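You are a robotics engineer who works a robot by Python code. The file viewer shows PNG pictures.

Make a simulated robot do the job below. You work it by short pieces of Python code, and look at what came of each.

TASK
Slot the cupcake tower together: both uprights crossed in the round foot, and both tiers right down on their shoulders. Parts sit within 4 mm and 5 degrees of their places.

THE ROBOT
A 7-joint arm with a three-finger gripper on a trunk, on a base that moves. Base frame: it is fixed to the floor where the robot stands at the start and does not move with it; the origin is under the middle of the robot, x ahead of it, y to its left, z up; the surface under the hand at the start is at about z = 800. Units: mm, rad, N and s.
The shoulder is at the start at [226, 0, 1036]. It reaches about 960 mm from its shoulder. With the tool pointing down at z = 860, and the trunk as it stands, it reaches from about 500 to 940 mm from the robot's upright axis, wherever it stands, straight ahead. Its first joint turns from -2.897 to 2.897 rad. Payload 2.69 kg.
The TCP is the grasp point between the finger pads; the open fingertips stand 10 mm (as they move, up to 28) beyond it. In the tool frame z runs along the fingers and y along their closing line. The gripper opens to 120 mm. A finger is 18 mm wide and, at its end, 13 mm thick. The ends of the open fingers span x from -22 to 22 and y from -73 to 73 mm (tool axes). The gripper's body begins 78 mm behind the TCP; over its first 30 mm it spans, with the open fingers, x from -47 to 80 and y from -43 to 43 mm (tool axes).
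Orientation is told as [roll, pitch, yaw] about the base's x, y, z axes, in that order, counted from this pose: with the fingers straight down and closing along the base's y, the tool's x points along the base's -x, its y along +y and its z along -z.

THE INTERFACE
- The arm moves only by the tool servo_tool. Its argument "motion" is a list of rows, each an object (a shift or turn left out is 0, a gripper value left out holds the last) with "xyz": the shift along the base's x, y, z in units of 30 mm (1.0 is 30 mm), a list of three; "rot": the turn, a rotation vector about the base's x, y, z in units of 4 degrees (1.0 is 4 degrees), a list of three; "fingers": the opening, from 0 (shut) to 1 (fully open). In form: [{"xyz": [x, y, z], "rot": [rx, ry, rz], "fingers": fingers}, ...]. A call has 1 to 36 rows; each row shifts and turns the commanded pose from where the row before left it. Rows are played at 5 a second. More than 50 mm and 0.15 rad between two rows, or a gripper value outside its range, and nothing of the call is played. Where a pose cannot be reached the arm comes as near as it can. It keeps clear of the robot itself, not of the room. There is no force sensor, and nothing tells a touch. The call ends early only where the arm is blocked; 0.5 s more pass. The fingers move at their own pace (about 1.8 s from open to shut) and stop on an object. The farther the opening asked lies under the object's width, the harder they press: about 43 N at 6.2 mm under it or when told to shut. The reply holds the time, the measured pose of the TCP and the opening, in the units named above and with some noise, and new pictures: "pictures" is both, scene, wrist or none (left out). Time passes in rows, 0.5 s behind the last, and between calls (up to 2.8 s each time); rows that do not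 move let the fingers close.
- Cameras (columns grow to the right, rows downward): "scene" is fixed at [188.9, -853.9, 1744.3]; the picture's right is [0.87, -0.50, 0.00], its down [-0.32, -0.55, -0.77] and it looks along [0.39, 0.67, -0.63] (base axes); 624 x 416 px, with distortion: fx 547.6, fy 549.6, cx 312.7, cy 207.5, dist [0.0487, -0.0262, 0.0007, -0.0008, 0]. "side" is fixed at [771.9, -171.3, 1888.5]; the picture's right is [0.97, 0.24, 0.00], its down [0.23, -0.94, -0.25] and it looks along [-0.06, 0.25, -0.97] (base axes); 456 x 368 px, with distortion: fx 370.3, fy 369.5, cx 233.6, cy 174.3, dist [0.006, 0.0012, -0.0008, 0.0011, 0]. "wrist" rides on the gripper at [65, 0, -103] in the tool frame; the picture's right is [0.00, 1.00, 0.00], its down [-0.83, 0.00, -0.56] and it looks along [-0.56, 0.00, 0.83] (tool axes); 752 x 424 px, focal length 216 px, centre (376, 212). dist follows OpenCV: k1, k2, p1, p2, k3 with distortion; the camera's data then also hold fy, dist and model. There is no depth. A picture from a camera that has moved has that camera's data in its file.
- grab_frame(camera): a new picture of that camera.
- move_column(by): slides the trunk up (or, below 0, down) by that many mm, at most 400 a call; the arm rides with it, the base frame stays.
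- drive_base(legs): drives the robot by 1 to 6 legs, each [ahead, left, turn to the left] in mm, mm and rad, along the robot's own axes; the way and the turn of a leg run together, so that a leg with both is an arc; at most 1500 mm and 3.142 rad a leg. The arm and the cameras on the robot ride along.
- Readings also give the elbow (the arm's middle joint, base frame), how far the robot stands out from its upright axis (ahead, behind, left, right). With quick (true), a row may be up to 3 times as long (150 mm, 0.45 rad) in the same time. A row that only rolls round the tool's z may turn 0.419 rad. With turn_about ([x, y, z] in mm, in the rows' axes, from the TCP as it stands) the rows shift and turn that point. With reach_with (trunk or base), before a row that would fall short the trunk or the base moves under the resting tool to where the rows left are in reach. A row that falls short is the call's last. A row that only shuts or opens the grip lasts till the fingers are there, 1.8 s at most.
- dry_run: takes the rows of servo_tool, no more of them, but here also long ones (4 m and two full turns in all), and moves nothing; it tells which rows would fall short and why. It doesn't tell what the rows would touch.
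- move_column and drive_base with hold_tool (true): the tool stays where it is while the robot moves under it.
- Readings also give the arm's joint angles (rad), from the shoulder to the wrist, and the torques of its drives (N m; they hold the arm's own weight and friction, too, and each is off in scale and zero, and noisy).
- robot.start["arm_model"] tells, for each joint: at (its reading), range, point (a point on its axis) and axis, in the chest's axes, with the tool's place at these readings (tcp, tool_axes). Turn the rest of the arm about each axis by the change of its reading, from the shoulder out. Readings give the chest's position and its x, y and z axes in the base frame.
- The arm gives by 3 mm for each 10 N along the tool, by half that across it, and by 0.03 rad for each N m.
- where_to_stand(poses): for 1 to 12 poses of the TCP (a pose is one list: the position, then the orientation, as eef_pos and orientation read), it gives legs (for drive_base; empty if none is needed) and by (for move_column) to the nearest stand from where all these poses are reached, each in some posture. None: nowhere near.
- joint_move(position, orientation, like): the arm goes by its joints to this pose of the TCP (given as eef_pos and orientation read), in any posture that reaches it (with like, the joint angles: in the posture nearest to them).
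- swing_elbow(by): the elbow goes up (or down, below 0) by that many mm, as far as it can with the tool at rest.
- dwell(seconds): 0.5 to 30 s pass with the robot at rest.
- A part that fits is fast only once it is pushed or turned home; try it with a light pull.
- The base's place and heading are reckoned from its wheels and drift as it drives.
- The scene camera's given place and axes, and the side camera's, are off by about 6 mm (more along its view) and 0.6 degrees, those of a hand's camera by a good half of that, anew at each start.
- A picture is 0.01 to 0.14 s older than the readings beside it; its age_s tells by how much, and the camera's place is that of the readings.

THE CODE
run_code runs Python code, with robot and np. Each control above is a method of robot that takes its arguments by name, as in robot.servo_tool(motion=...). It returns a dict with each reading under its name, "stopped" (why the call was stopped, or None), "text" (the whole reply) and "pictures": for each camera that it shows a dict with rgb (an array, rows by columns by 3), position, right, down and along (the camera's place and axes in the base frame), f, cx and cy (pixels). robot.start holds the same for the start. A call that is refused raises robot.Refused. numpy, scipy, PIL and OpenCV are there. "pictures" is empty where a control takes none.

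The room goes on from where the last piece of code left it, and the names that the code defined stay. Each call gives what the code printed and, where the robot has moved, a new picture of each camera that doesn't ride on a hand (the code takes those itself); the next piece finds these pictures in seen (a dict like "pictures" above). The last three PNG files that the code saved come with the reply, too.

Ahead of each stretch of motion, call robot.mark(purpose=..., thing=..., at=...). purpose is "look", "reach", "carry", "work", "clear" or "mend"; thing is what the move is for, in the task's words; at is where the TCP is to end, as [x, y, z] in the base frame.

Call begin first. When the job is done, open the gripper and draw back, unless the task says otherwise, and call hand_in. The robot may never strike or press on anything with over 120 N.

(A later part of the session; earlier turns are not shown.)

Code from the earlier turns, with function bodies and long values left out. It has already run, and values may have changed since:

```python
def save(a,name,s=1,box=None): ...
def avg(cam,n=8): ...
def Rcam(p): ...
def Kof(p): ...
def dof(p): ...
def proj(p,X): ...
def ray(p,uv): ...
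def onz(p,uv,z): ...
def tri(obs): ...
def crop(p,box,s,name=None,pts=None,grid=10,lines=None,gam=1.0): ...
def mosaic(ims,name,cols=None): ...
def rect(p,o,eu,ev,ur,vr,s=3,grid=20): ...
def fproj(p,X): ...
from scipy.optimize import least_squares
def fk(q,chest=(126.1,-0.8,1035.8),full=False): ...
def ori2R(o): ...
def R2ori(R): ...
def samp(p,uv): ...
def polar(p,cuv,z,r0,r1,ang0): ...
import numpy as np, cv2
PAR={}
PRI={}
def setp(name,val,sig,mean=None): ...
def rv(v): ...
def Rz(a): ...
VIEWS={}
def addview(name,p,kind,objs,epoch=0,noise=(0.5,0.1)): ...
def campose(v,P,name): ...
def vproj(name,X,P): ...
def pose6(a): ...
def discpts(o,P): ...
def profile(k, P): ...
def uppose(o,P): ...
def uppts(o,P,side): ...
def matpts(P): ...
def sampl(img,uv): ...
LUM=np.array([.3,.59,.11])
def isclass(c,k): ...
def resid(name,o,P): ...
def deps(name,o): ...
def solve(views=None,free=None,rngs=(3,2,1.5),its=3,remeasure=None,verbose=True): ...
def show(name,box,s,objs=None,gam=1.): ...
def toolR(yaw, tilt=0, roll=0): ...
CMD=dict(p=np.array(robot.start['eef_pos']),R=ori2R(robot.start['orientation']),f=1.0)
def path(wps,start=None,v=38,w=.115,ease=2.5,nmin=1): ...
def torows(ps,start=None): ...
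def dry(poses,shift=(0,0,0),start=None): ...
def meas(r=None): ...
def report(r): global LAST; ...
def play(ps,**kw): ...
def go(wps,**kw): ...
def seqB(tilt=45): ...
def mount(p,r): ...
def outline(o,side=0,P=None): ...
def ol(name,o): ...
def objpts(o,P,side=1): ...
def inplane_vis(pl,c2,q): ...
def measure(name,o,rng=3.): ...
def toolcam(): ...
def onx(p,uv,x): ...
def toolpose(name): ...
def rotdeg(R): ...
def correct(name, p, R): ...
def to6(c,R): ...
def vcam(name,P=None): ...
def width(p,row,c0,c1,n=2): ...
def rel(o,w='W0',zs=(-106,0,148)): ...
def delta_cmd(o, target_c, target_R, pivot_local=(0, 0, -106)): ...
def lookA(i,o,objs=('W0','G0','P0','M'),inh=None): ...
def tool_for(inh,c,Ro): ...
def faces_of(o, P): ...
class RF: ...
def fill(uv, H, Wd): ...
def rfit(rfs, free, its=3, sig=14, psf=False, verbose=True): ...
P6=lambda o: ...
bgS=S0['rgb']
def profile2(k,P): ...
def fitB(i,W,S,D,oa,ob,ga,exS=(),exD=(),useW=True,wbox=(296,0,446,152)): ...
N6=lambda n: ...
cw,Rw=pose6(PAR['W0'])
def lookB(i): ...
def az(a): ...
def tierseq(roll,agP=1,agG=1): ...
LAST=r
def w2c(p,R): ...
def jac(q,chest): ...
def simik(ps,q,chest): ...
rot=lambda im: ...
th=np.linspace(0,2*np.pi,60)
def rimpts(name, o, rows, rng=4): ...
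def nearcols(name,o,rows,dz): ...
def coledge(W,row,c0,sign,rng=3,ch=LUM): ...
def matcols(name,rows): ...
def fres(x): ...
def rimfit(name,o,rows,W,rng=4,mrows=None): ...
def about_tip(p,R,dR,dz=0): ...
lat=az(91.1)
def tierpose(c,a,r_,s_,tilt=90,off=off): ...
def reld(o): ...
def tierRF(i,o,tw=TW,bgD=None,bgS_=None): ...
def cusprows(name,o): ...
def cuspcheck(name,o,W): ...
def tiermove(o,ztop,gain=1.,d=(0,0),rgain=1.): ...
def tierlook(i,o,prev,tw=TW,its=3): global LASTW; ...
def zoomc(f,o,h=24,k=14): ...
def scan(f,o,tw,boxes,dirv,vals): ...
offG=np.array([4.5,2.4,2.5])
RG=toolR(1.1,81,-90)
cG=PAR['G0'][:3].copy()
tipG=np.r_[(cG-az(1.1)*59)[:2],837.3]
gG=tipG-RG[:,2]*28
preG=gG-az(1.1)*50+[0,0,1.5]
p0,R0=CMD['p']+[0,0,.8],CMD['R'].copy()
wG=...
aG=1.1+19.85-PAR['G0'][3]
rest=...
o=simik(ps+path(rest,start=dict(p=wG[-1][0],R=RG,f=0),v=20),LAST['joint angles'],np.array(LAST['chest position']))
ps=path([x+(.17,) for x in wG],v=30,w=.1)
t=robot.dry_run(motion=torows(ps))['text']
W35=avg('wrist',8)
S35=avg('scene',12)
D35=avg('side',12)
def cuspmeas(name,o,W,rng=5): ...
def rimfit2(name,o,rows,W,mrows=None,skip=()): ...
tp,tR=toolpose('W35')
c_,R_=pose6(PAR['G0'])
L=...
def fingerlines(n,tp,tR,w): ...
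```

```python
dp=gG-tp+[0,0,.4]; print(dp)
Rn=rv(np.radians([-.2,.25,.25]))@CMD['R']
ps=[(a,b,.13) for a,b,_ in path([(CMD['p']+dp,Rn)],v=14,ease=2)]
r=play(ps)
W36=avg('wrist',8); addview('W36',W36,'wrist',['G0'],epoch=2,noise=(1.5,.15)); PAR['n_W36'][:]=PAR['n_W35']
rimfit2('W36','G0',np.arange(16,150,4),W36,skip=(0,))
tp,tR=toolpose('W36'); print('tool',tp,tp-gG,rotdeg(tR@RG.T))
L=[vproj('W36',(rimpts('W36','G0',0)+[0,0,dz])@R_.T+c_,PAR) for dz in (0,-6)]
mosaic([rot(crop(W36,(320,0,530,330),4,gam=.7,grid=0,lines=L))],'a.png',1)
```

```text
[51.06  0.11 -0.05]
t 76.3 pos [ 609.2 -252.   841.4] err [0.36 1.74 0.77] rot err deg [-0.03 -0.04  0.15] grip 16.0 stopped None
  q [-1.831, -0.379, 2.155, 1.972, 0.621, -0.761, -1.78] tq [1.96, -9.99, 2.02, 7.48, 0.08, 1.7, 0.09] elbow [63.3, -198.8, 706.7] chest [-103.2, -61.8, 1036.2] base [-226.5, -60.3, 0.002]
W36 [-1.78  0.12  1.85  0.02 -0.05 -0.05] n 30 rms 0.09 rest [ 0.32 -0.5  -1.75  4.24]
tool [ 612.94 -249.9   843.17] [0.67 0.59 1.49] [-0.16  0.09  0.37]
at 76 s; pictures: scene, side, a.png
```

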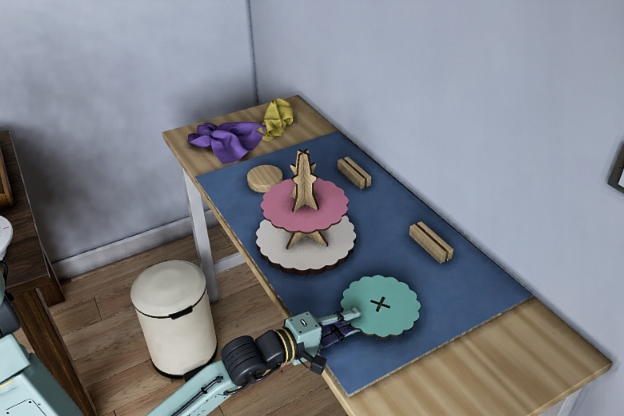

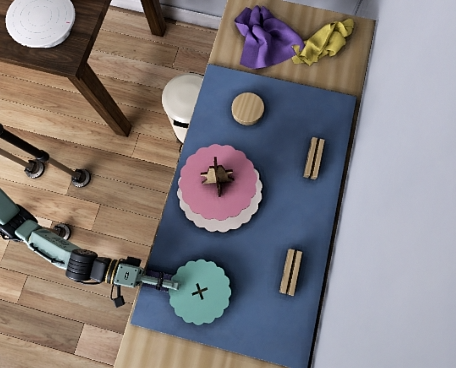

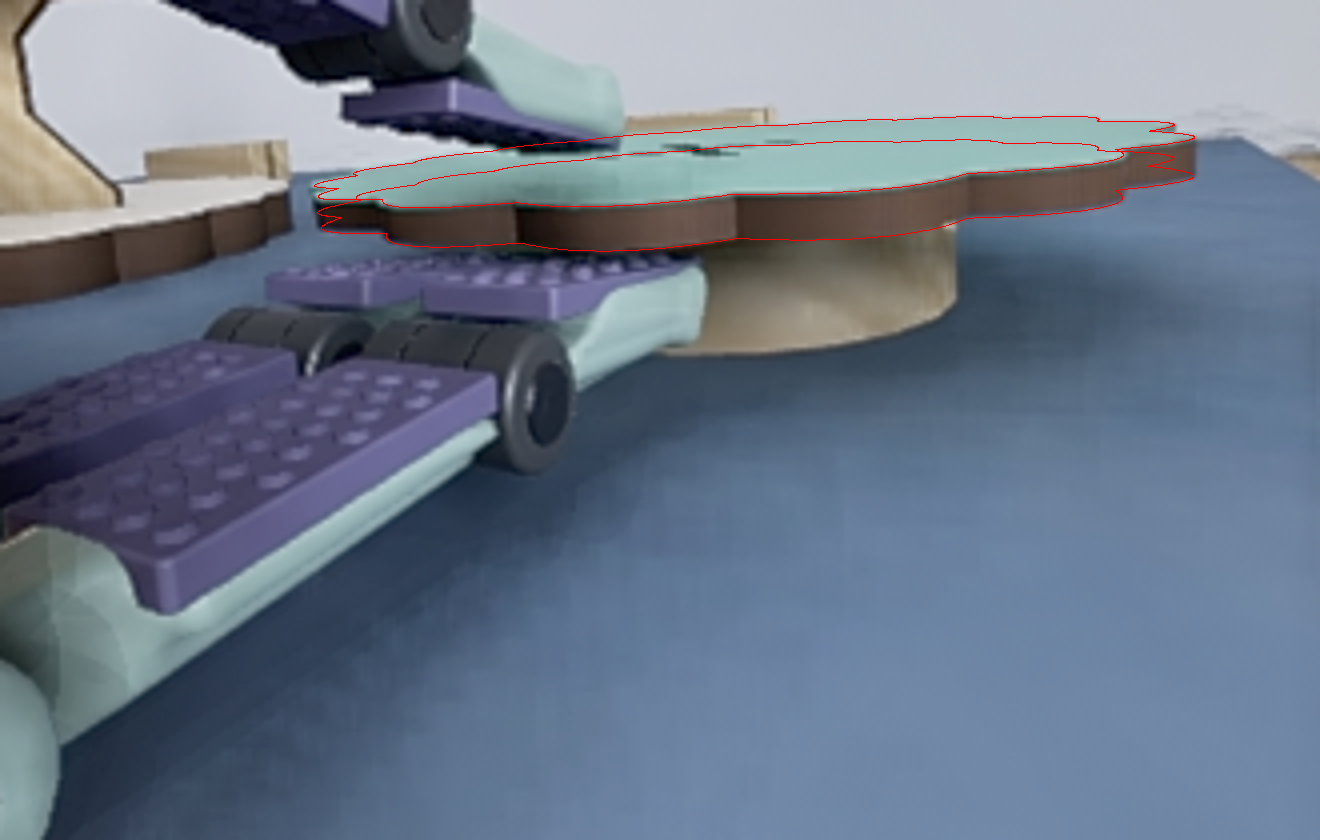

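```python
p0,R0=CMD['p'].copy(),CMD['R'].copy(); tp36,tR36=toolpose('W36'); offG=tp36-p0
ps=[about_tip(p0,R0,rv(-lat*np.radians(a)),dz)+(0.,) for a,dz in ((.3,1.2),(1.5,3.5),(3,5.5),(3.5,6.5))]
r=play(ps)
W37=avg('wrist',8)
mosaic([rot(crop(W37,(320,0,530,330),4,gam=.7,grid=0))],'a.png',1)
dG=cG-tp36; rG=np.hypot(dG@az(1.4),0)+.3; sG=dG@az(91.4); print(offG,rG,sG)
aG=1.4+19.86-PAR['G0'][3]
def carryG(mid):
    return [tierpose((699,-249,880),1.4,rG,sG,89.5,offG)]+mid+[tierpose((679.8,39.8,1092),aG,rG,sG,90,np.array([4.6,1.5,2.]))]
for mid in ([tierpose((697,-225,1050),-3,rG,sG,90,offG),tierpose((690,-110,1104),-8,rG,sG,90,offG)],[tierpose((697,-200,1030),-3,rG,sG,90,offG),tierpose((690,-90,1102),-8,rG,sG,90,offG)]):
    w=carryG(mid); ps=path(w,v=30,w=.08,ease=3); e=ps[-1]
    print(len(ps),robot.dry_run(motion=torows(ps+[(e[0]+[0,0,-70],e[1],0),(e[0]+[-60,15,-70],e[1],0),(e[0]+[-130,35,-50],e[1],0)]))['text'])
```

```text
t 77.4 pos [ 608.3 -254.4  846.8] err [-0.32 -0.65  1.37] rot err deg [ 0.04 -0.26  0.28] grip 5.9 stopped None
  q [-1.806, -0.361, 2.136, 1.963, 0.67, -0.684, -1.836] tq [2.85, -8.77, 1.66, 6.26, 0.03, 1.26, 0.06] elbow [59.1, -196.5, 704.3] chest [-103.3, -61.8, 1036.2] base [-226.5, -60.3, 0.002]
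[4.1  3.85 2.54] 86.27312988178035 -1.031816836752382
20 every row is in reach
19 every row is in reach
at 77 s; pictures: scene, side, a.png
```

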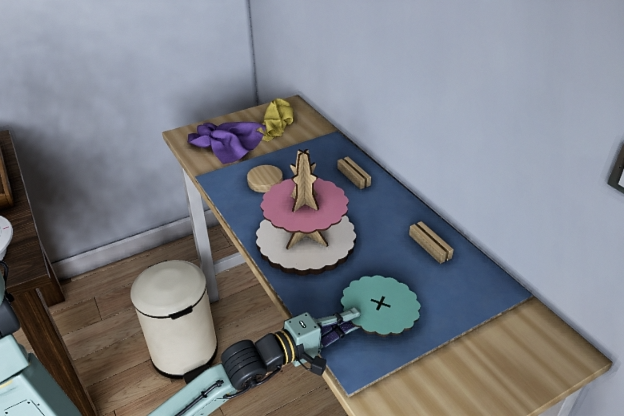

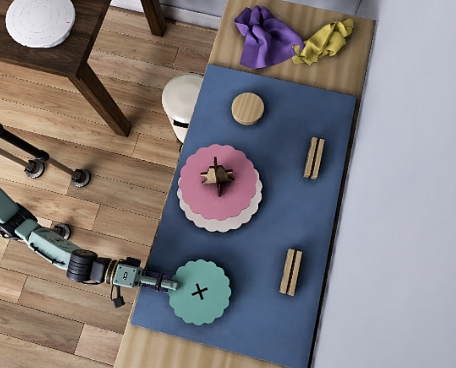

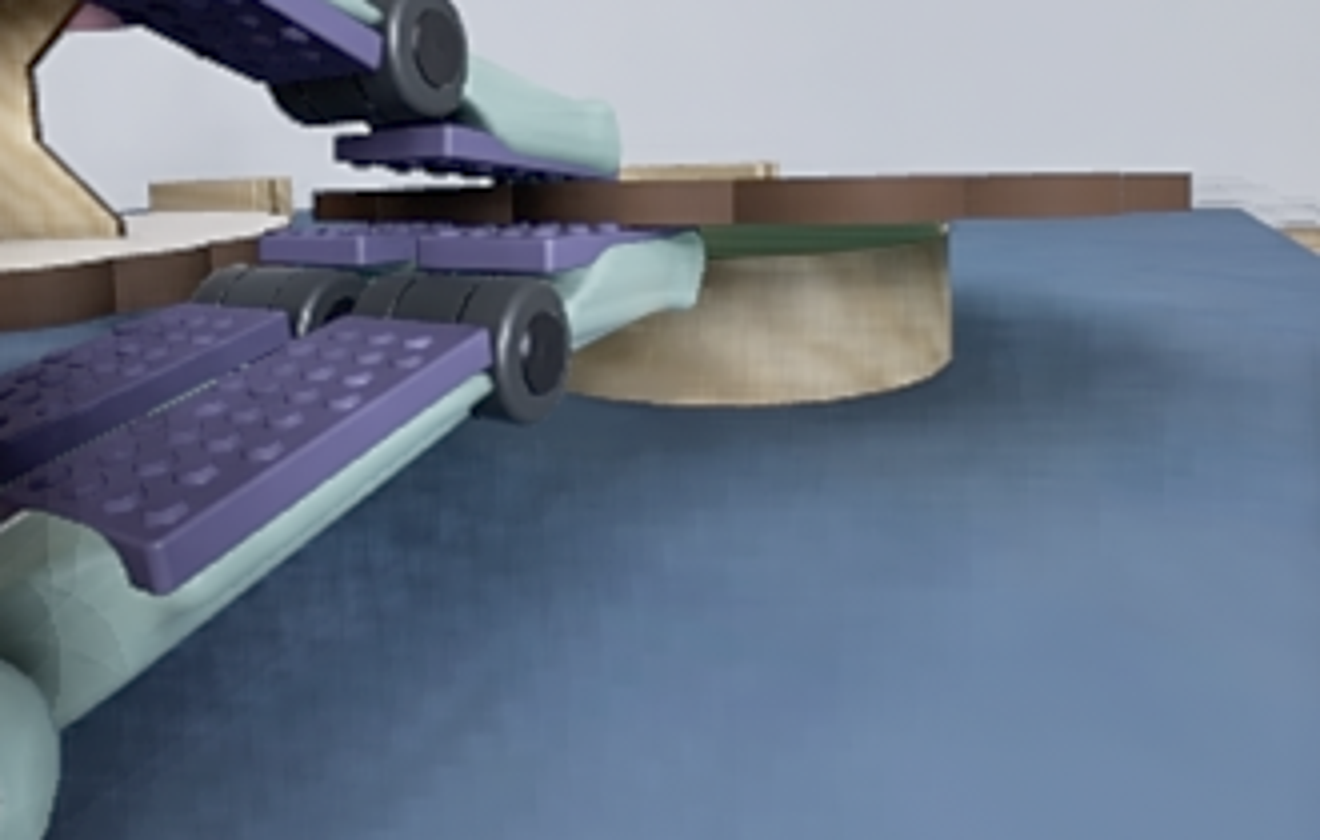

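```python
w=carryG([tierpose((697,-222,1050),-3,rG,sG,90,offG),tierpose((690,-110,1104),-8,rG,sG,90,offG)]); ps=path(w,v=30,w=.08,ease=3)
robot.mark(purpose='carry',thing='upper (green) tier',at=[float(w[-1][0][0]),float(w[-1][0][1]),1023])
r=play(ps)
W38=avg('wrist',8); S38=avg('scene',12); D38=avg('side',16)
mosaic([rot(crop(W38,(250,0,600,340),3,gam=.8,grid=0))],'a.png',1)
mosaic([crop(D38,(155,110,285,240),6),crop(S38,(220,90,380,280),5)],'b.png')
```

```text
t 81.8 pos [ 590.7   58.4 1089.5] err [-0.89 -1.18 -0.5 ] rot err deg [0.18 0.24 0.42] grip 5.9 stopped None
  q [-2.738, -1.018, 2.122, 2.135, -0.358, -1.672, -0.721] tq [3.05, -15.24, 6.0, 1.68, -1.45, 1.41, 0.05] elbow [298.9, -157.3, 859.8] chest [-102.7, -61.6, 1034.1] base [-226.5, -60.3, 0.002]
at 82 s; pictures: scene, side, a.png, b.png
```

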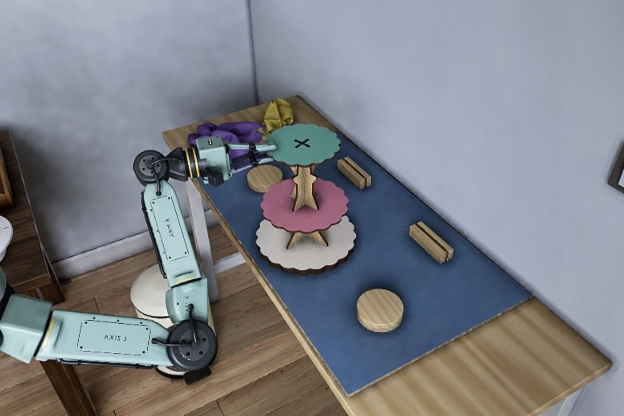

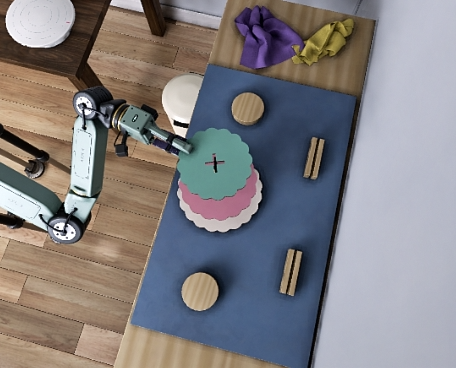

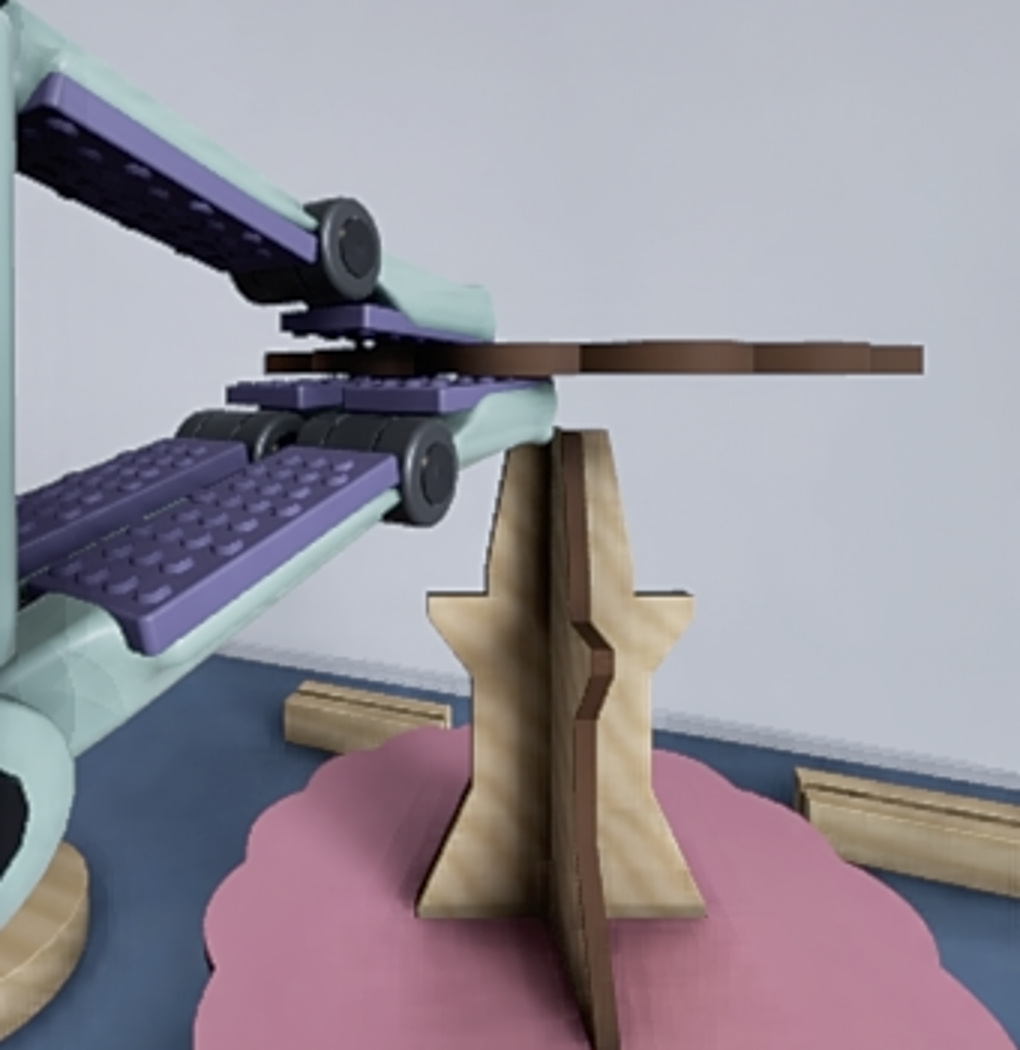

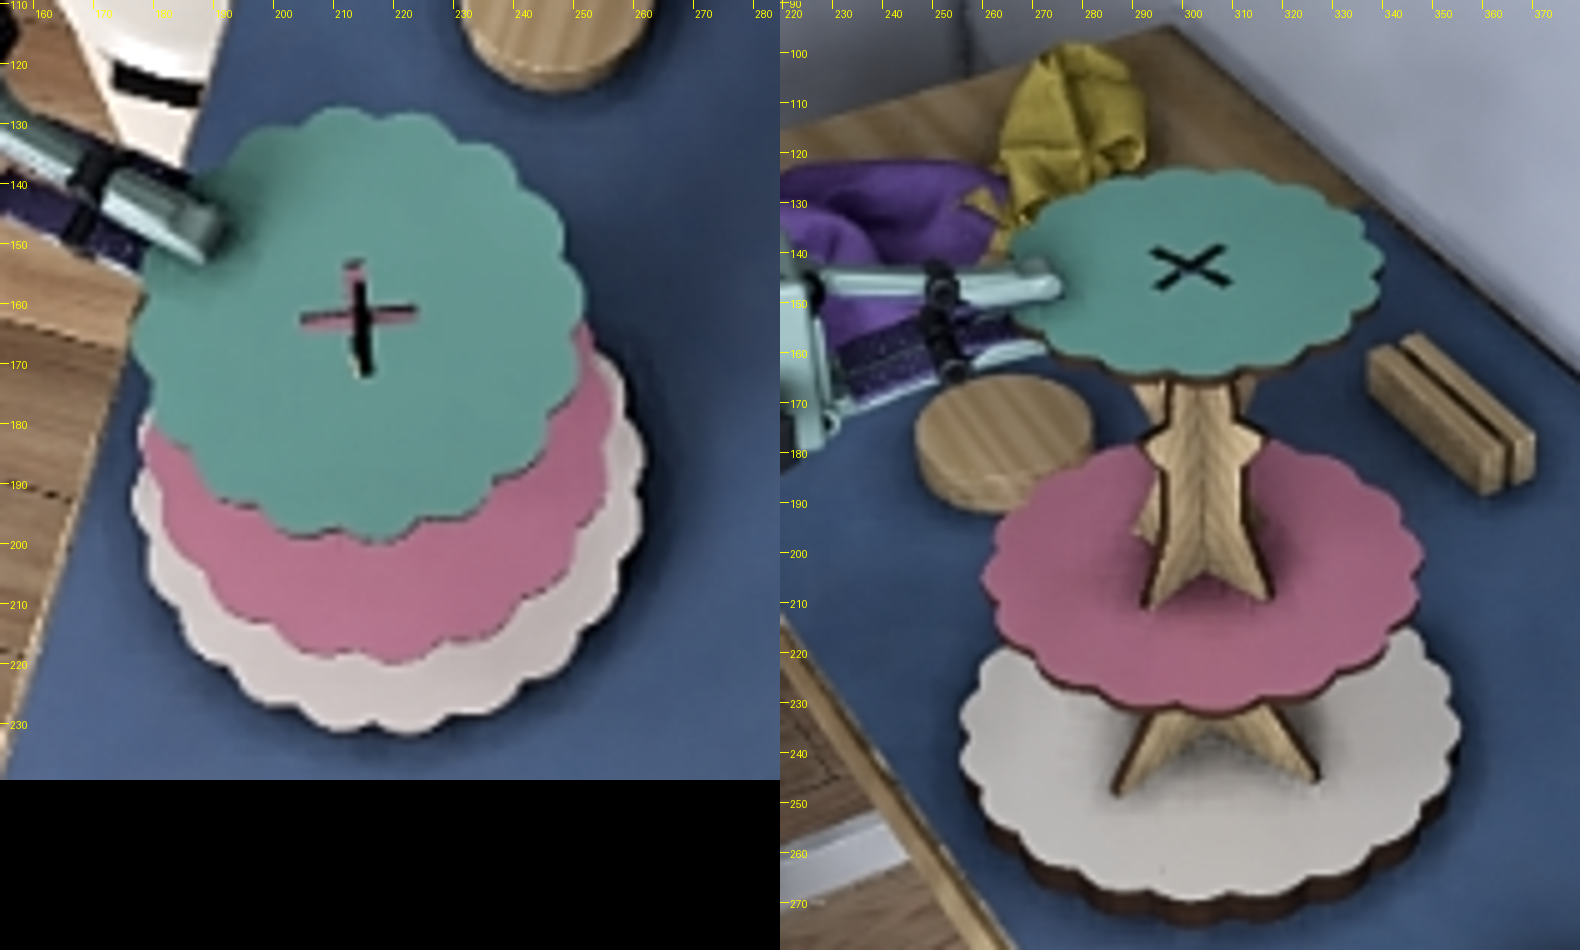

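```python
# tower and pink tier as they stand now (pictures 35)
setp('P9',PAR['P8'],[2,2,2,1,1,1]); setp('A11',PAR['A10'],[1,1,.3,.5,.1,.1]); setp('B5',PAR['B4'],[1,1,.3,.5,.1,.1]); setp('W4',PAR['W0'],[2,2,.1,1,.02,.02])
VIEWS['S35']['objs']=['P9','W4']; VIEWS['D35']['objs']=['P9','W4']; VIEWS['S35']['excl']=[(286,150,324,215,'P'),(280,200,332,252,'W')]; VIEWS['D35']['excl']=[(196,152,240,200)]
solve(views=['S35','D35'],free=['P9','W4'],rngs=(2,1.5))
addview('S38',S38,'scene',['G1']); addview('D38',D38,'side',['G1']); addview('W38',W38,'wrist',['P9'],epoch=2,noise=(1.5,.15))
VIEWS['W38']['excl']=[(470,95,760,205)]
PAR['n_W38'][:]=[-.7,-.4,2.1,.1,-.15,-.1]; PRI['n_W38'][0][:]=PAR['n_W38']
solve(views=['W38'],free=['n_W38'],rngs=(6,4,2,1.5))
TW2=['A11','B5','P9']
fS35=RF('S35',TW2,(280,142,328,214),ss=5,bg=bgS,excl=[(300,160,307,252)],fitobjs='AB')
fD35=RF('D35',TW2,(194,150,240,200),ss=6,excl=[(221,160,250,200)],fitobjs='AB',flat=('Bf',))
fW38=RF('W38',TW2,(388,95,560,205),ss=3,excl=[(380,150,402,260),(388,146,600,164)],fitobjs='AB')
PRI['n_W38'][0][:]=PAR['n_W38']; PRI['n_W38'][1][:]=[.6,.6,.6,.1,.1,.1]
rfit([fW38],[('n_W38',range(6),[.8,.8,.8,.25,.25,.25])],its=3,rob=50)
rfit([fS35,fD35,fW38],[P6('A11'),P6('B5'),N6('W38')],its=3,rob=15)
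rel('A11',zs=(0,148)); rel('B5',zs=(0,148))
setp('G1',[679.7,39.4,1095,19.85,0,0],[5,5,5,2,2,2])
VIEWS['D38']['excl']=[(150,120,194,156),(200,150,226,176)]; VIEWS['S38']['excl']=[(240,136,278,164)]
solve(views=['S38','D38'],free=['G1'],rngs=(4,2,1.5)); reld('G1')
fS,fD=tierRF(38,'G1',TW2); PRI['sl_G'][0][:]=[22.8,6.9,5.9]; PAR['sl_G'][:]=[22.8,6.9,5.9]
rfit([fS,fD],[P6('G1'),('sl_G',[0,1,2],.4)],its=4,rob=18); reld('G1'); cuspcheck('W38','G1',W38)
mosaic(fD.pic(5)+fS.pic(5),'a.png',3)
```

```text
S35 P9:91/0.12 W4:151/0.11
D35 P9:84/0.30 W4:118/0.11
P9 [679.19  39.86 929.07  19.55  -0.06  -0.02] +- [0.19 0.27 0.35 0.26 0.19 0.2 ]
W4 [680.01  39.46 829.04  19.89   0.    -0.01] +- [0.13 0.14 0.09 0.15 0.02 0.02]
W38 P9:79/0.13
n_W38 [-0.94  2.03  2.83 -0.05  0.02 -0.09] +- [0.12 0.23 0.24 0.04 0.06 0.04]
W38:2.9 last step 0.47
n_W38 [ 0.04  1.66  4.11 -0.11  0.45 -0.07] +- [0.05 0.07 0.07 0.01 0.02 0.02]
S35:3.4 D35:3.7 W38:2.8 last step 0.1
A11 [679.    39.6  923.22  19.89   0.02   0.13] +- [0.08 0.06 0.05 0.07 0.03 0.04]
B5 [679.97  39.85 923.   109.71   0.06  -0.1 ] +- [0.05 0.05 0.04 0.06 0.02 0.03]
n_W38 [ 0.11  1.56  4.17 -0.07  0.49 -0.03] +- [0.06 0.05 0.07 0.02 0.02 0.02]
A11 z 0 [[-0.87, 0.54, 94.17]]
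A11 z 148 [[-0.55, 0.38, 242.17]]
B5 z 0 [[0.12, 0.44, 93.95]]
B5 z 148 [[-0.15, 0.38, 241.95]]
S38 G1:148/0.15
D38 G1:70/0.15
G1 [ 678.34   41.49 1093.92   20.04    0.02    0.35] +- [0.16 0.2  0.2  0.2  0.12 0.17]
G1 centre in foot frame [ -0.83   2.54 264.86] turn 0.19 tilt [0.02 0.35]
S38:2.9 D38:2.1 last step 0.03
G1 [ 678.4    41.45 1093.85   20.11   -0.02    0.26] +- [0.04 0.05 0.06 0.06 0.04 0.06]
sl_G [22.24  6.75  6.12] +- [0.1  0.1  0.09]
G1 centre in foot frame [ -0.79   2.49 264.79] turn 0.26 tilt [-0.02  0.26]
model 50.26 seen 49.65 (9); model 87.51 seen 88.33 (17); model 146.27 seen 146.19 (32); model 201.85 seen 201.56 (4); model 235.64 seen 235.40 (11); model 246.48 seen 250.44 (4);
at 82 s; pictures: a.png
```

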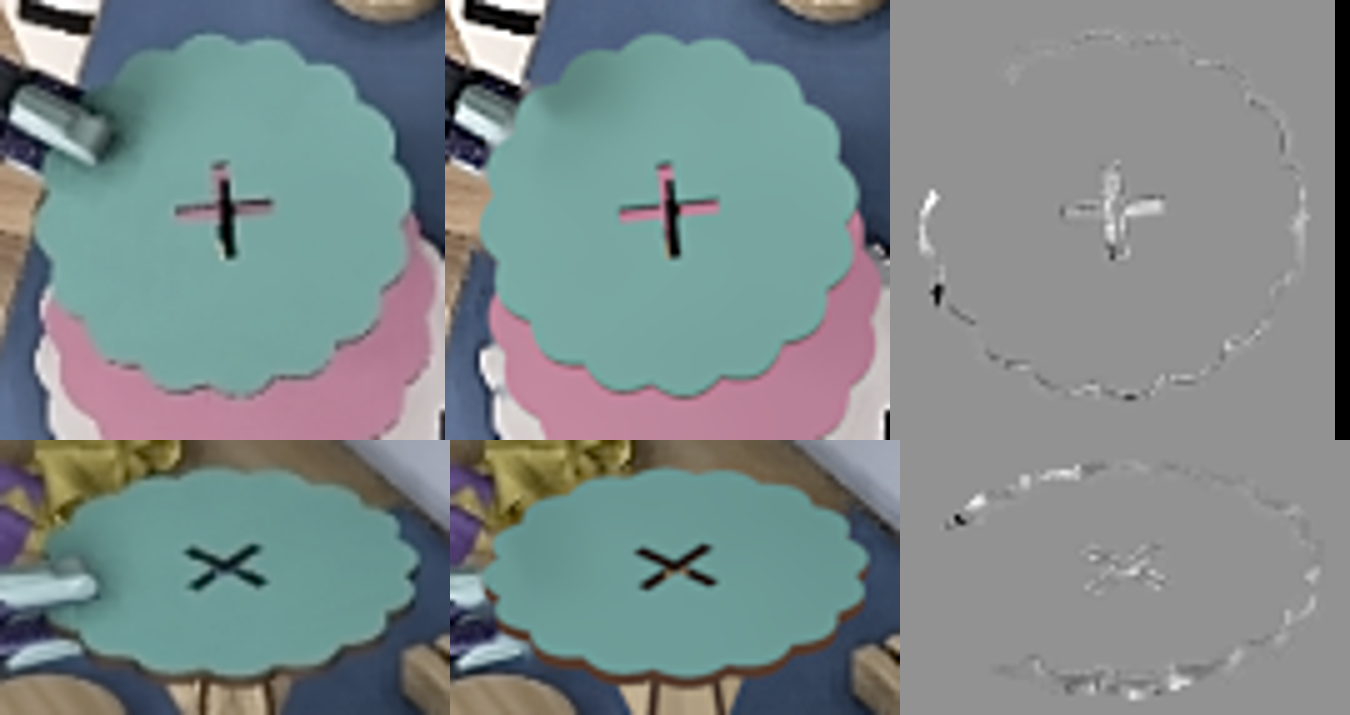

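```python
axis=cw+Rw@[-.2,.5,0]; LASTW='W38'; RT=Rz(np.radians(19.82))
p,R=tiermove('G1',1079.8,gain=.9,rgain=.8); print(p-CMD['p'],rotdeg(R@CMD['R'].T))
r=play(path([(CMD['p']+(p-CMD['p'])*[1,1,.6],R),(p,R)],v=6,ease=1.5))
TW3=['A11','B5','P9','W0']
W39,S39,D39,fS,fD=tierlook(39,'G2','G1',TW3)
print('u'); scan(fD,'G2',TW3,[(211,157,218,163),(212,168,219,172)],(1,0,0),np.arange(-1,1.1,.5))
print('v'); scan(fD,'G2',TW3,[(208,163,212,171),(217,162,222,169)],(0,1,0),np.arange(-1,1.1,.5))
mosaic(zoomc(fD,'G2',16,18),'a.png',2)
```

```text
[  1.22  -1.16 -14.34] [ 0.01 -0.21 -0.23]
t 82.8 pos [ 593.    58.1 1077.2] err [ 0.19 -0.33  1.54] rot err deg [-0.27  0.14  0.02] grip 5.9 stopped None
  q [-2.719, -0.995, 2.091, 2.135, -0.387, -1.653, -0.705] tq [2.25, -15.89, 5.91, 2.27, -1.6, 1.2, 0.04] elbow [291.2, -161.5, 855.1] chest [-102.8, -61.6, 1034.1] base [-226.5, -60.3, 0.002]
by the hand: G2 centre in foot frame [ -0.02   1.5  252.56] turn 0.06 tilt [-0.19  0.02]
S39:3.1 D39:2.1 last step 0.01
G2 [ 680.21   38.8  1081.82   19.71   -0.25   -0.18] +- [0.04 0.05 0.05 0.06 0.05 0.06]
G2 centre in foot frame [  0.02  -0.62 252.77] turn -0.14 tilt [-0.25 -0.18]
off the axis [ 0.22 -1.12] underside z 1075.921659319279
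u
  tower shifted -1.0 [ 9.88 14.32]
  tower shifted -0.5 [8.93 9.9 ]
  tower shifted 0.0 [11.72  9.05]
  tower shifted 0.5 [15.81 10.94]
  tower shifted 1.0 [19.36 15.96]
v
  tower shifted -1.0 [14.79 18.36]
  tower shifted -0.5 [11.97 14.74]
  tower shifted 0.0 [ 8.28 10.37]
  tower shifted 0.5 [6.54 8.53]
  tower shifted 1.0 [7.01 8.15]
at 83 s; pictures: scene, side, a.png
```

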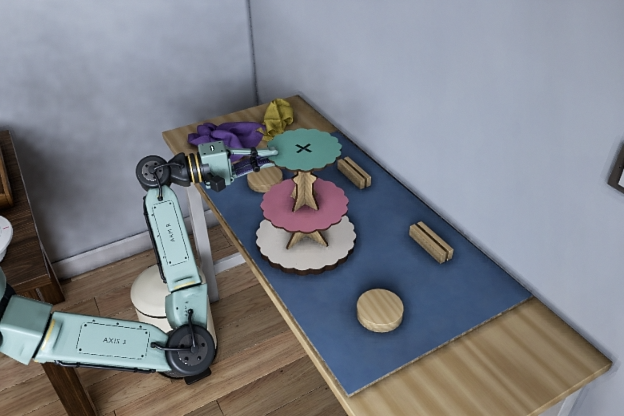

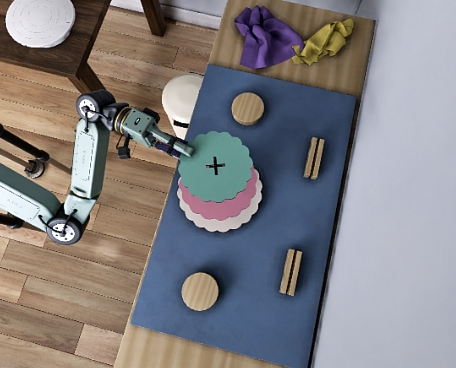

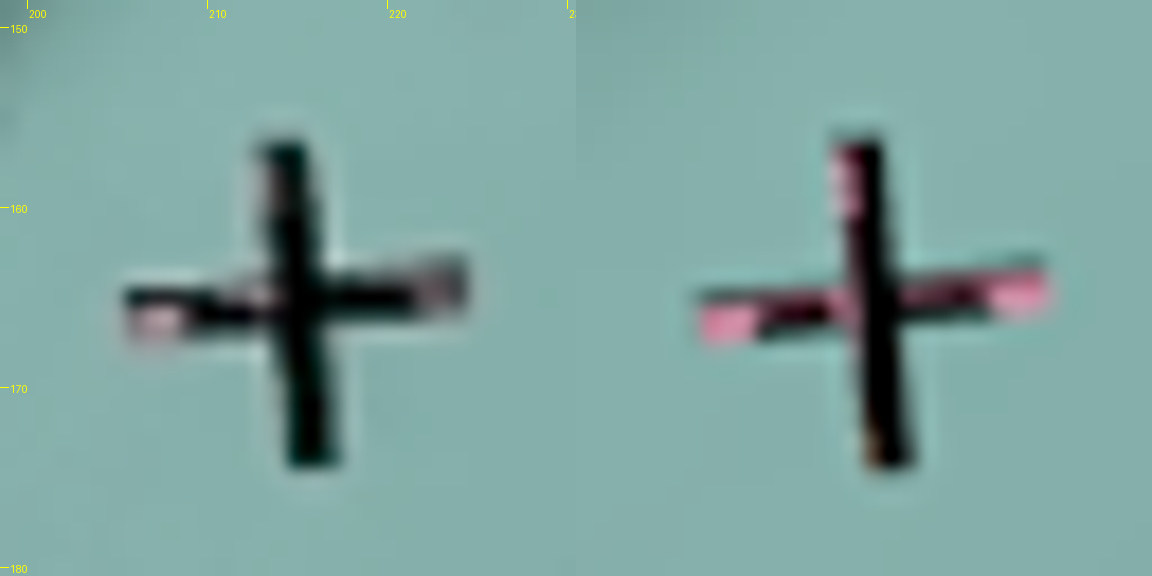

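```python
d=Rw@[-.25,1.15,0]
r=play([(CMD['p']+d*a+[0,0,-z],CMD['R'],0.) for a,z in ((.7,1.3),(1,2.8))])
W40,S40,D40,fS,fD=tierlook(40,'G3','G2',TW3)
print('u'); scan(fD,'G3',TW3,[(211,157,218,163),(212,168,219,172)],(1,0,0),np.arange(-1,1.1,.5))
print('v'); scan(fD,'G3',TW3,[(208,163,212,171),(217,162,222,169)],(0,1,0),np.arange(-1,1.1,.5))
mosaic(zoomc(fD,'G3',16,18),'a.png',2)
```

```text
t 83.6 pos [ 592.7   58.8 1073.9] err [ 0.51 -0.62  1.04] rot err deg [-0.27  0.14  0.02] grip 5.9 stopped None
  q [-2.717, -0.99, 2.082, 2.135, -0.393, -1.651, -0.7] tq [1.96, -15.45, 5.35, 1.87, -1.44, 1.4, 0.17] elbow [291.7, -162.7, 851.5] chest [-102.7, -61.6, 1034.1] base [-226.5, -60.3, 0.002]
by the hand: G3 centre in foot frame [  0.89   0.82 249.94] turn -0.27 tilt [-0.26 -0.23]
S40:3.0 D40:2.0 last step 0.01
G3 [ 679.84   39.91 1078.34   19.63   -0.34   -0.23] +- [0.04 0.04 0.05 0.06 0.04 0.06]
G3 centre in foot frame [  0.04   0.55 249.28] turn -0.22 tilt [-0.34 -0.23]
off the axis [0.24 0.05] underside z 1072.4391051937864
u
  tower shifted -1.0 [10.46 17.  ]
  tower shifted -0.5 [ 8.58 12.18]
  tower shifted 0.0 [11.11 10.76]
  tower shifted 0.5 [15.06 12.42]
  tower shifted 1.0 [18.61 17.48]
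v
  tower shifted -1.0 [14.07 19.69]
  tower shifted -0.5 [11.27 16.23]
  tower shifted 0.0 [ 8.26 12.18]
  tower shifted 0.5 [ 6.59 10.45]
  tower shifted 1.0 [ 8.19 10.35]
at 84 s; pictures: scene, side, a.png
```

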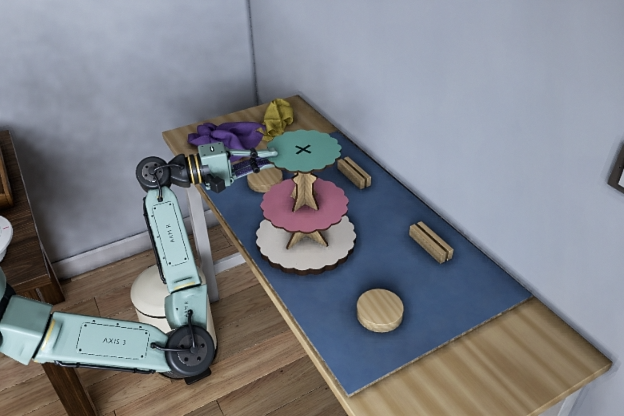

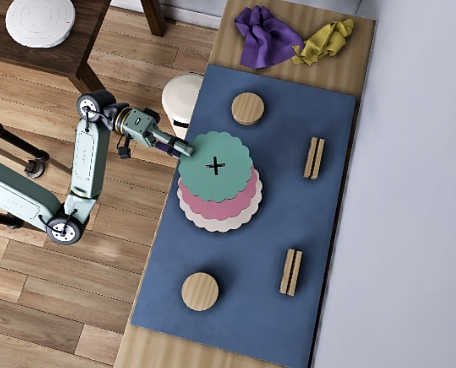

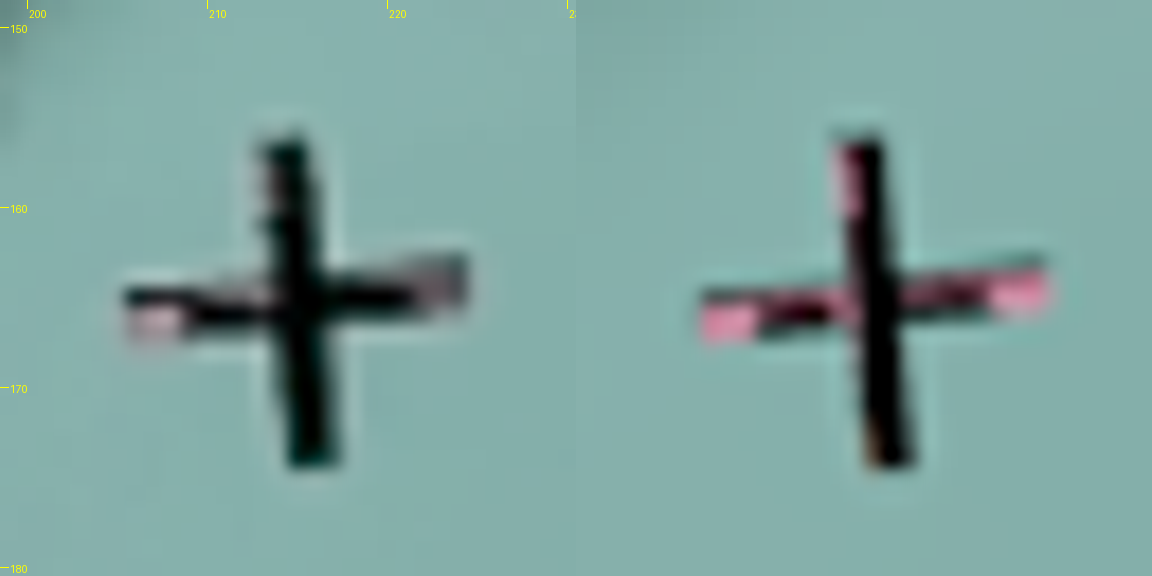

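```python
robot.mark(purpose='work',thing='upper (green) tier, down onto the upper shoulders',at=[592,59,1023])
d=Rw@[-.2,0,0]
r=play([(CMD['p']+d+[0,0,-z],CMD['R'],0.) for z in (1.2,3,5.5,8)])
W41,S41,D41,fS,fD=tierlook(41,'G4','G3',TW3)
mosaic([rot(crop(W41,(330,0,450,280),5,gam=.8,grid=0))]+zoomc(fS,'G4',20,12)[:1],'b.png',1)
```

```text
t 84.7 pos [ 591.6   59.1 1066. ] err [-0.4  -0.26  1.14] rot err deg [-0.15  0.12  0.02] grip 5.9 stopped None
  q [-2.71, -0.977, 2.066, 2.135, -0.407, -1.644, -0.689] tq [1.54, -14.74, 5.62, 1.67, -1.57, 1.37, 0.21] elbow [287.3, -161.6, 849.2] chest [-102.7, -61.6, 1034.1] base [-226.5, -60.3, 0.002]
by the hand: G4 centre in foot frame [ -1.39   0.6  241.59] turn -0.35 tilt [-0.26 -0.28]
S41:2.9 D41:2.1 last step 0.02
G4 [ 679.72   40.44 1070.99   19.5    -0.2    -0.17] +- [0.04 0.05 0.06 0.06 0.05 0.06]
G4 centre in foot frame [  0.1    1.09 241.93] turn -0.36 tilt [-0.2  -0.17]
off the axis [0.3  0.59] underside z 1065.086878972036
at 85 s; pictures: scene, side, b.png
```

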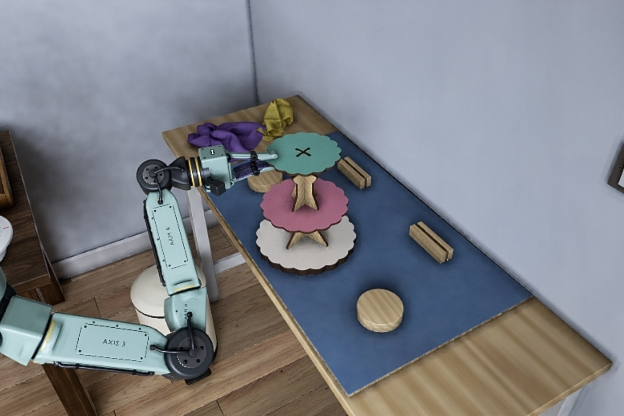

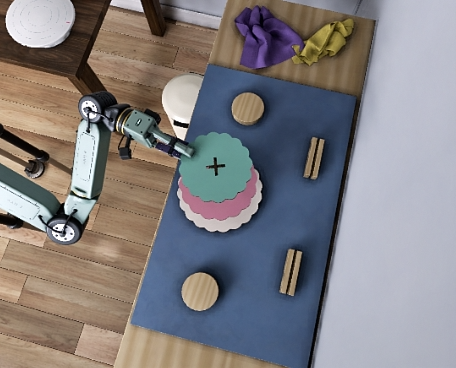

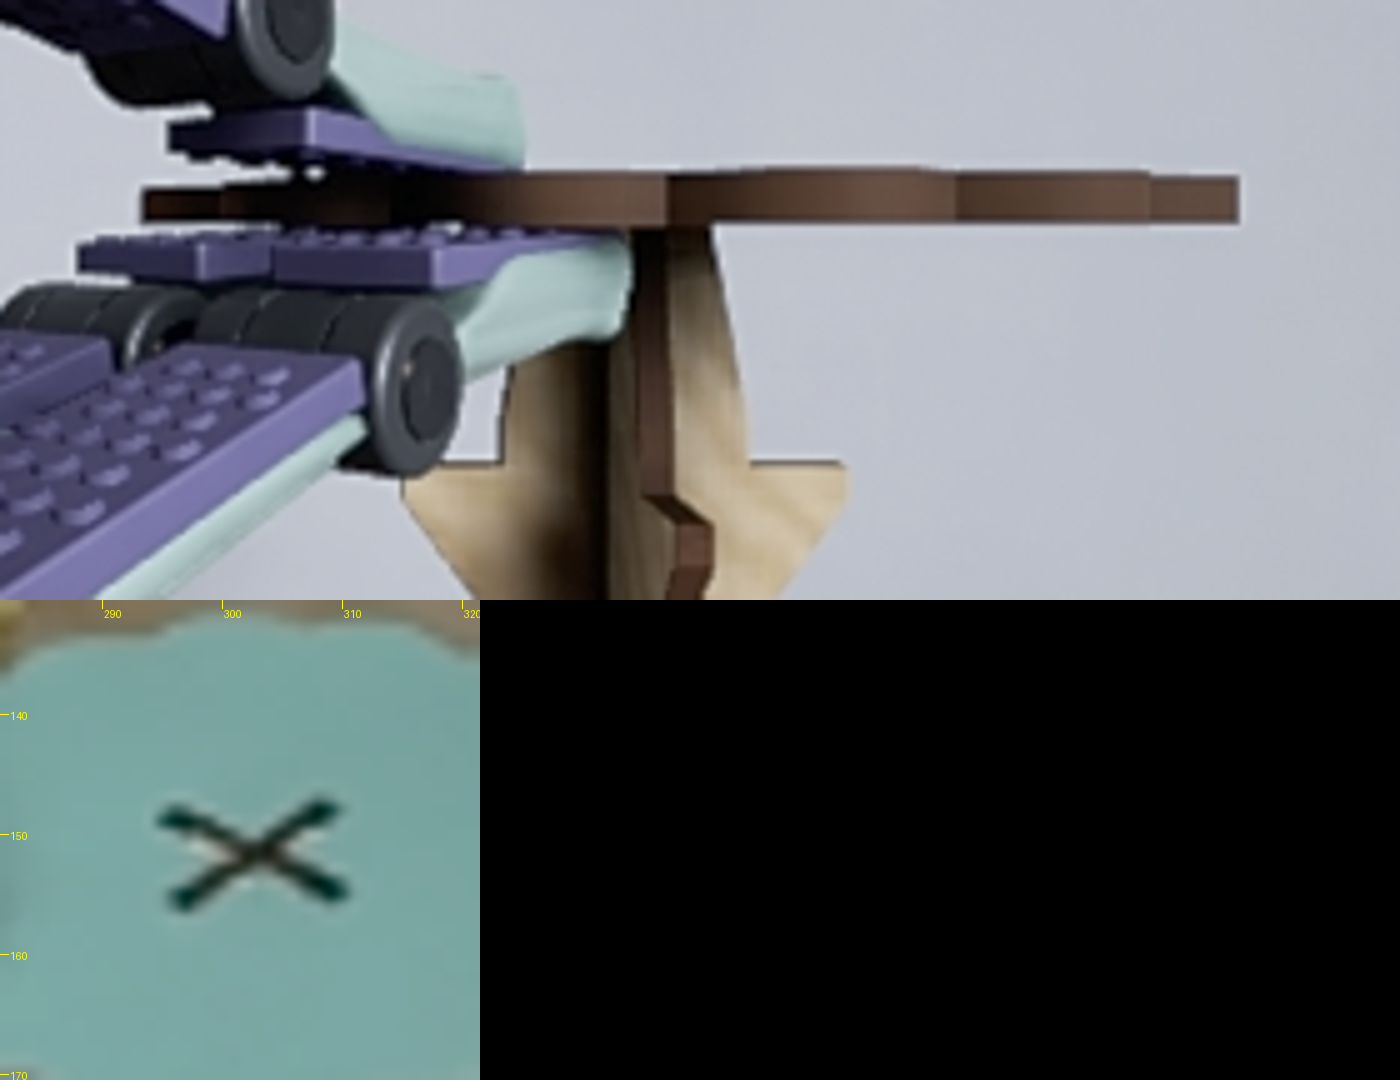

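```python
p,R=tiermove('G4',1070.99-42.8,gain=.8,rgain=.5); print(p-CMD['p'],rotdeg(R@CMD['R'].T))
p0=CMD['p'].copy(); dz=p[2]-p0[2]
ps=[(np.r_[p0[:2]+(p-p0)[:2]*min(1,a*2.5),p0[2]+dz*a],R,0.) for a in (.06,.2,.38,.56,.72,.84,.92,.97,1.)]
r=play(ps)
W42,S42,D42,fS,fD=tierlook(42,'G5','G4',TW3)
mosaic([rot(crop(W42,(290,0,450,280),5,gam=.8,grid=0))],'b.png',1)
```

```text
[ -0.12  -0.74 -42.63] [0.1  0.09 0.16]
t 86.7 pos [ 590.9   58.3 1024.1] err [-0.98 -0.31  1.87] rot err deg [ 0.08 -0.29 -0.15] grip 5.9 stopped None
  q [-2.658, -0.887, 1.984, 2.14, -0.487, -1.581, -0.642] tq [2.01, -12.92, 4.46, 2.21, -1.34, 0.92, 0.18] elbow [264.6, -167.6, 819.0] chest [-103.8, -60.7, 1034.7] base [-226.5, -60.3, 0.002]
by the hand: G5 centre in foot frame [  0.52   1.24 200.15] turn -0.19 tilt [ 0.09 -0.42]
S42:3.0 D42:2.9 last step 0.01
G5 [ 679.67   39.84 1028.95   19.63    0.2    -0.23] +- [0.06 0.07 0.07 0.07 0.05 0.06]
G5 centre in foot frame [ -0.15   0.54 199.9 ] turn -0.22 tilt [ 0.2  -0.23]
off the axis [0.05 0.04] underside z 1023.0511929444175
at 87 s; pictures: scene, side, b.png
```

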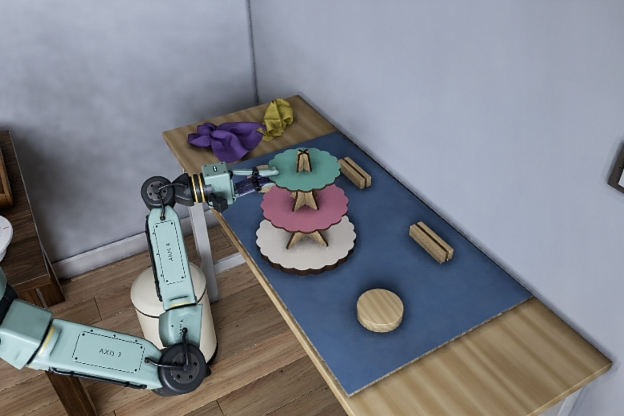

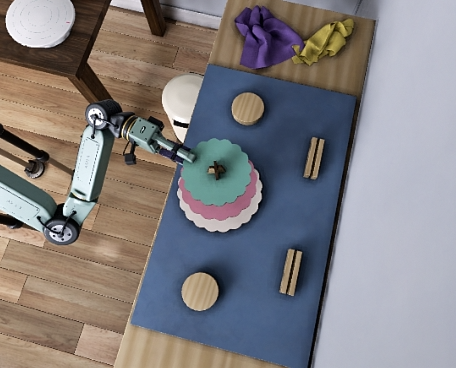

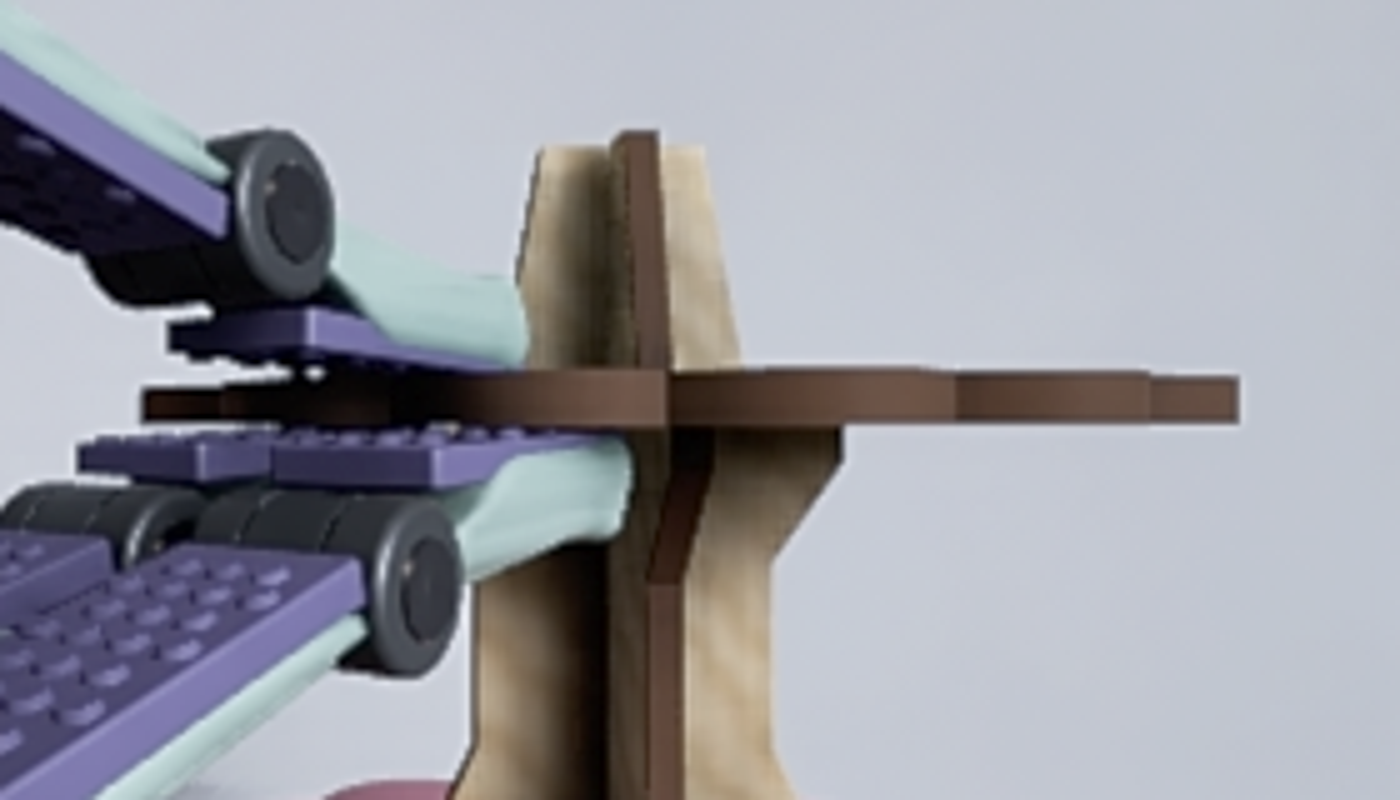

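```python
p0,R0=CMD['p']+[0,0,.5],CMD['R'].copy(); end=p0-R0[:,2]*125
ps=[(p0,R0,.17),(p0,R0,.17)]+[(a,b,.17 if np.linalg.norm(a-p0)<50 else 1.) for a,b,_ in path([(end,R0)],start=dict(p=p0,R=R0,f=.17),v=24,ease=2.5)]
ps+=[ps[-1]]*2
t=robot.dry_run(motion=torows(ps))['text']; print(len(ps),t); assert 'every row' in t
robot.mark(purpose='clear',thing='upper (green) tier',at=[float(x) for x in end])
r=play(ps)
W43=avg('wrist',8); S43=avg('scene',12); D43=avg('side',16)
addview('S43',S43,'scene',['G6','P10','W5']); addview('D43',D43,'side',['G6','P10','W5'])
setp('G6',PAR['G5'],[2,2,2,1,1,1]); setp('P10',PAR['P9'],[2,2,2,1,1,1]); setp('W5',PAR['W0'],[2,2,.1,1,.02,.02])
VIEWS['S43']['excl']=[(292,146,315,178,'G'),(286,150,324,215,'P'),(280,200,332,252,'W')]; VIEWS['D43']['excl']=[(203,158,228,184,'G'),(196,152,240,200,'P'),(190,152,246,216,'W')]
solve(views=['S43','D43'],free=['G6','P10','W5'],rngs=(2,1.5))
reld('G6'); reld('P10'); print('shoulder heights',PAR['A11'][2],PAR['A11'][2]+PAR['sh_U'][15],'undersides',PAR['P10'][2]-5.9,PAR['G6'][2]-5.9)
mosaic([rot(crop(W43,(300,40,620,260),4,gam=.8,grid=0)),crop(S43,(245,135,365,280),8,grid=0)],'a.png')
```

```text
12 every row is in reach
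t 89.7 pos [ 469.9   88.9 1023.4] err [-0.57  0.54  0.88] rot err deg [ 0.08 -0.29 -0.26] grip 119.6 stopped None
  q [-2.73, -0.84, 1.859, 2.417, -0.667, -1.892, -0.738] tq [2.51, -10.48, 4.37, 2.03, -1.21, 1.25, 0.12] elbow [262.5, -143.4, 800.5] chest [-103.7, -60.7, 1034.5] base [-226.5, -60.3, 0.002]
S43 G6:119/0.09 P10:75/0.14 W5:151/0.11
D43 G6:88/0.15 P10:8/0.74 W5:120/0.11
G6 [ 679.54   39.66 1028.92   19.69   -0.06   -0.02] +- [0.16 0.22 0.24 0.21 0.13 0.17]
P10 [678.81  39.1  929.69  19.6   -0.15   0.04] +- [0.37 0.66 0.62 0.42 0.31 0.25]
W5 [680.01  39.47 829.04  19.88   0.    -0.01] +- [0.13 0.14 0.09 0.15 0.02 0.02]
G6 centre in foot frame [ -0.33   0.41 199.87] turn -0.17 tilt [-0.06 -0.02]
P10 centre in foot frame [ -1.22   0.14 100.64] turn -0.25 tilt [-0.15  0.04]
shoulder heights 923.2244329244832 1022.91244614452 undersides 923.7914533923639 1023.0234469726983
at 90 s; pictures: scene, side, a.png
```

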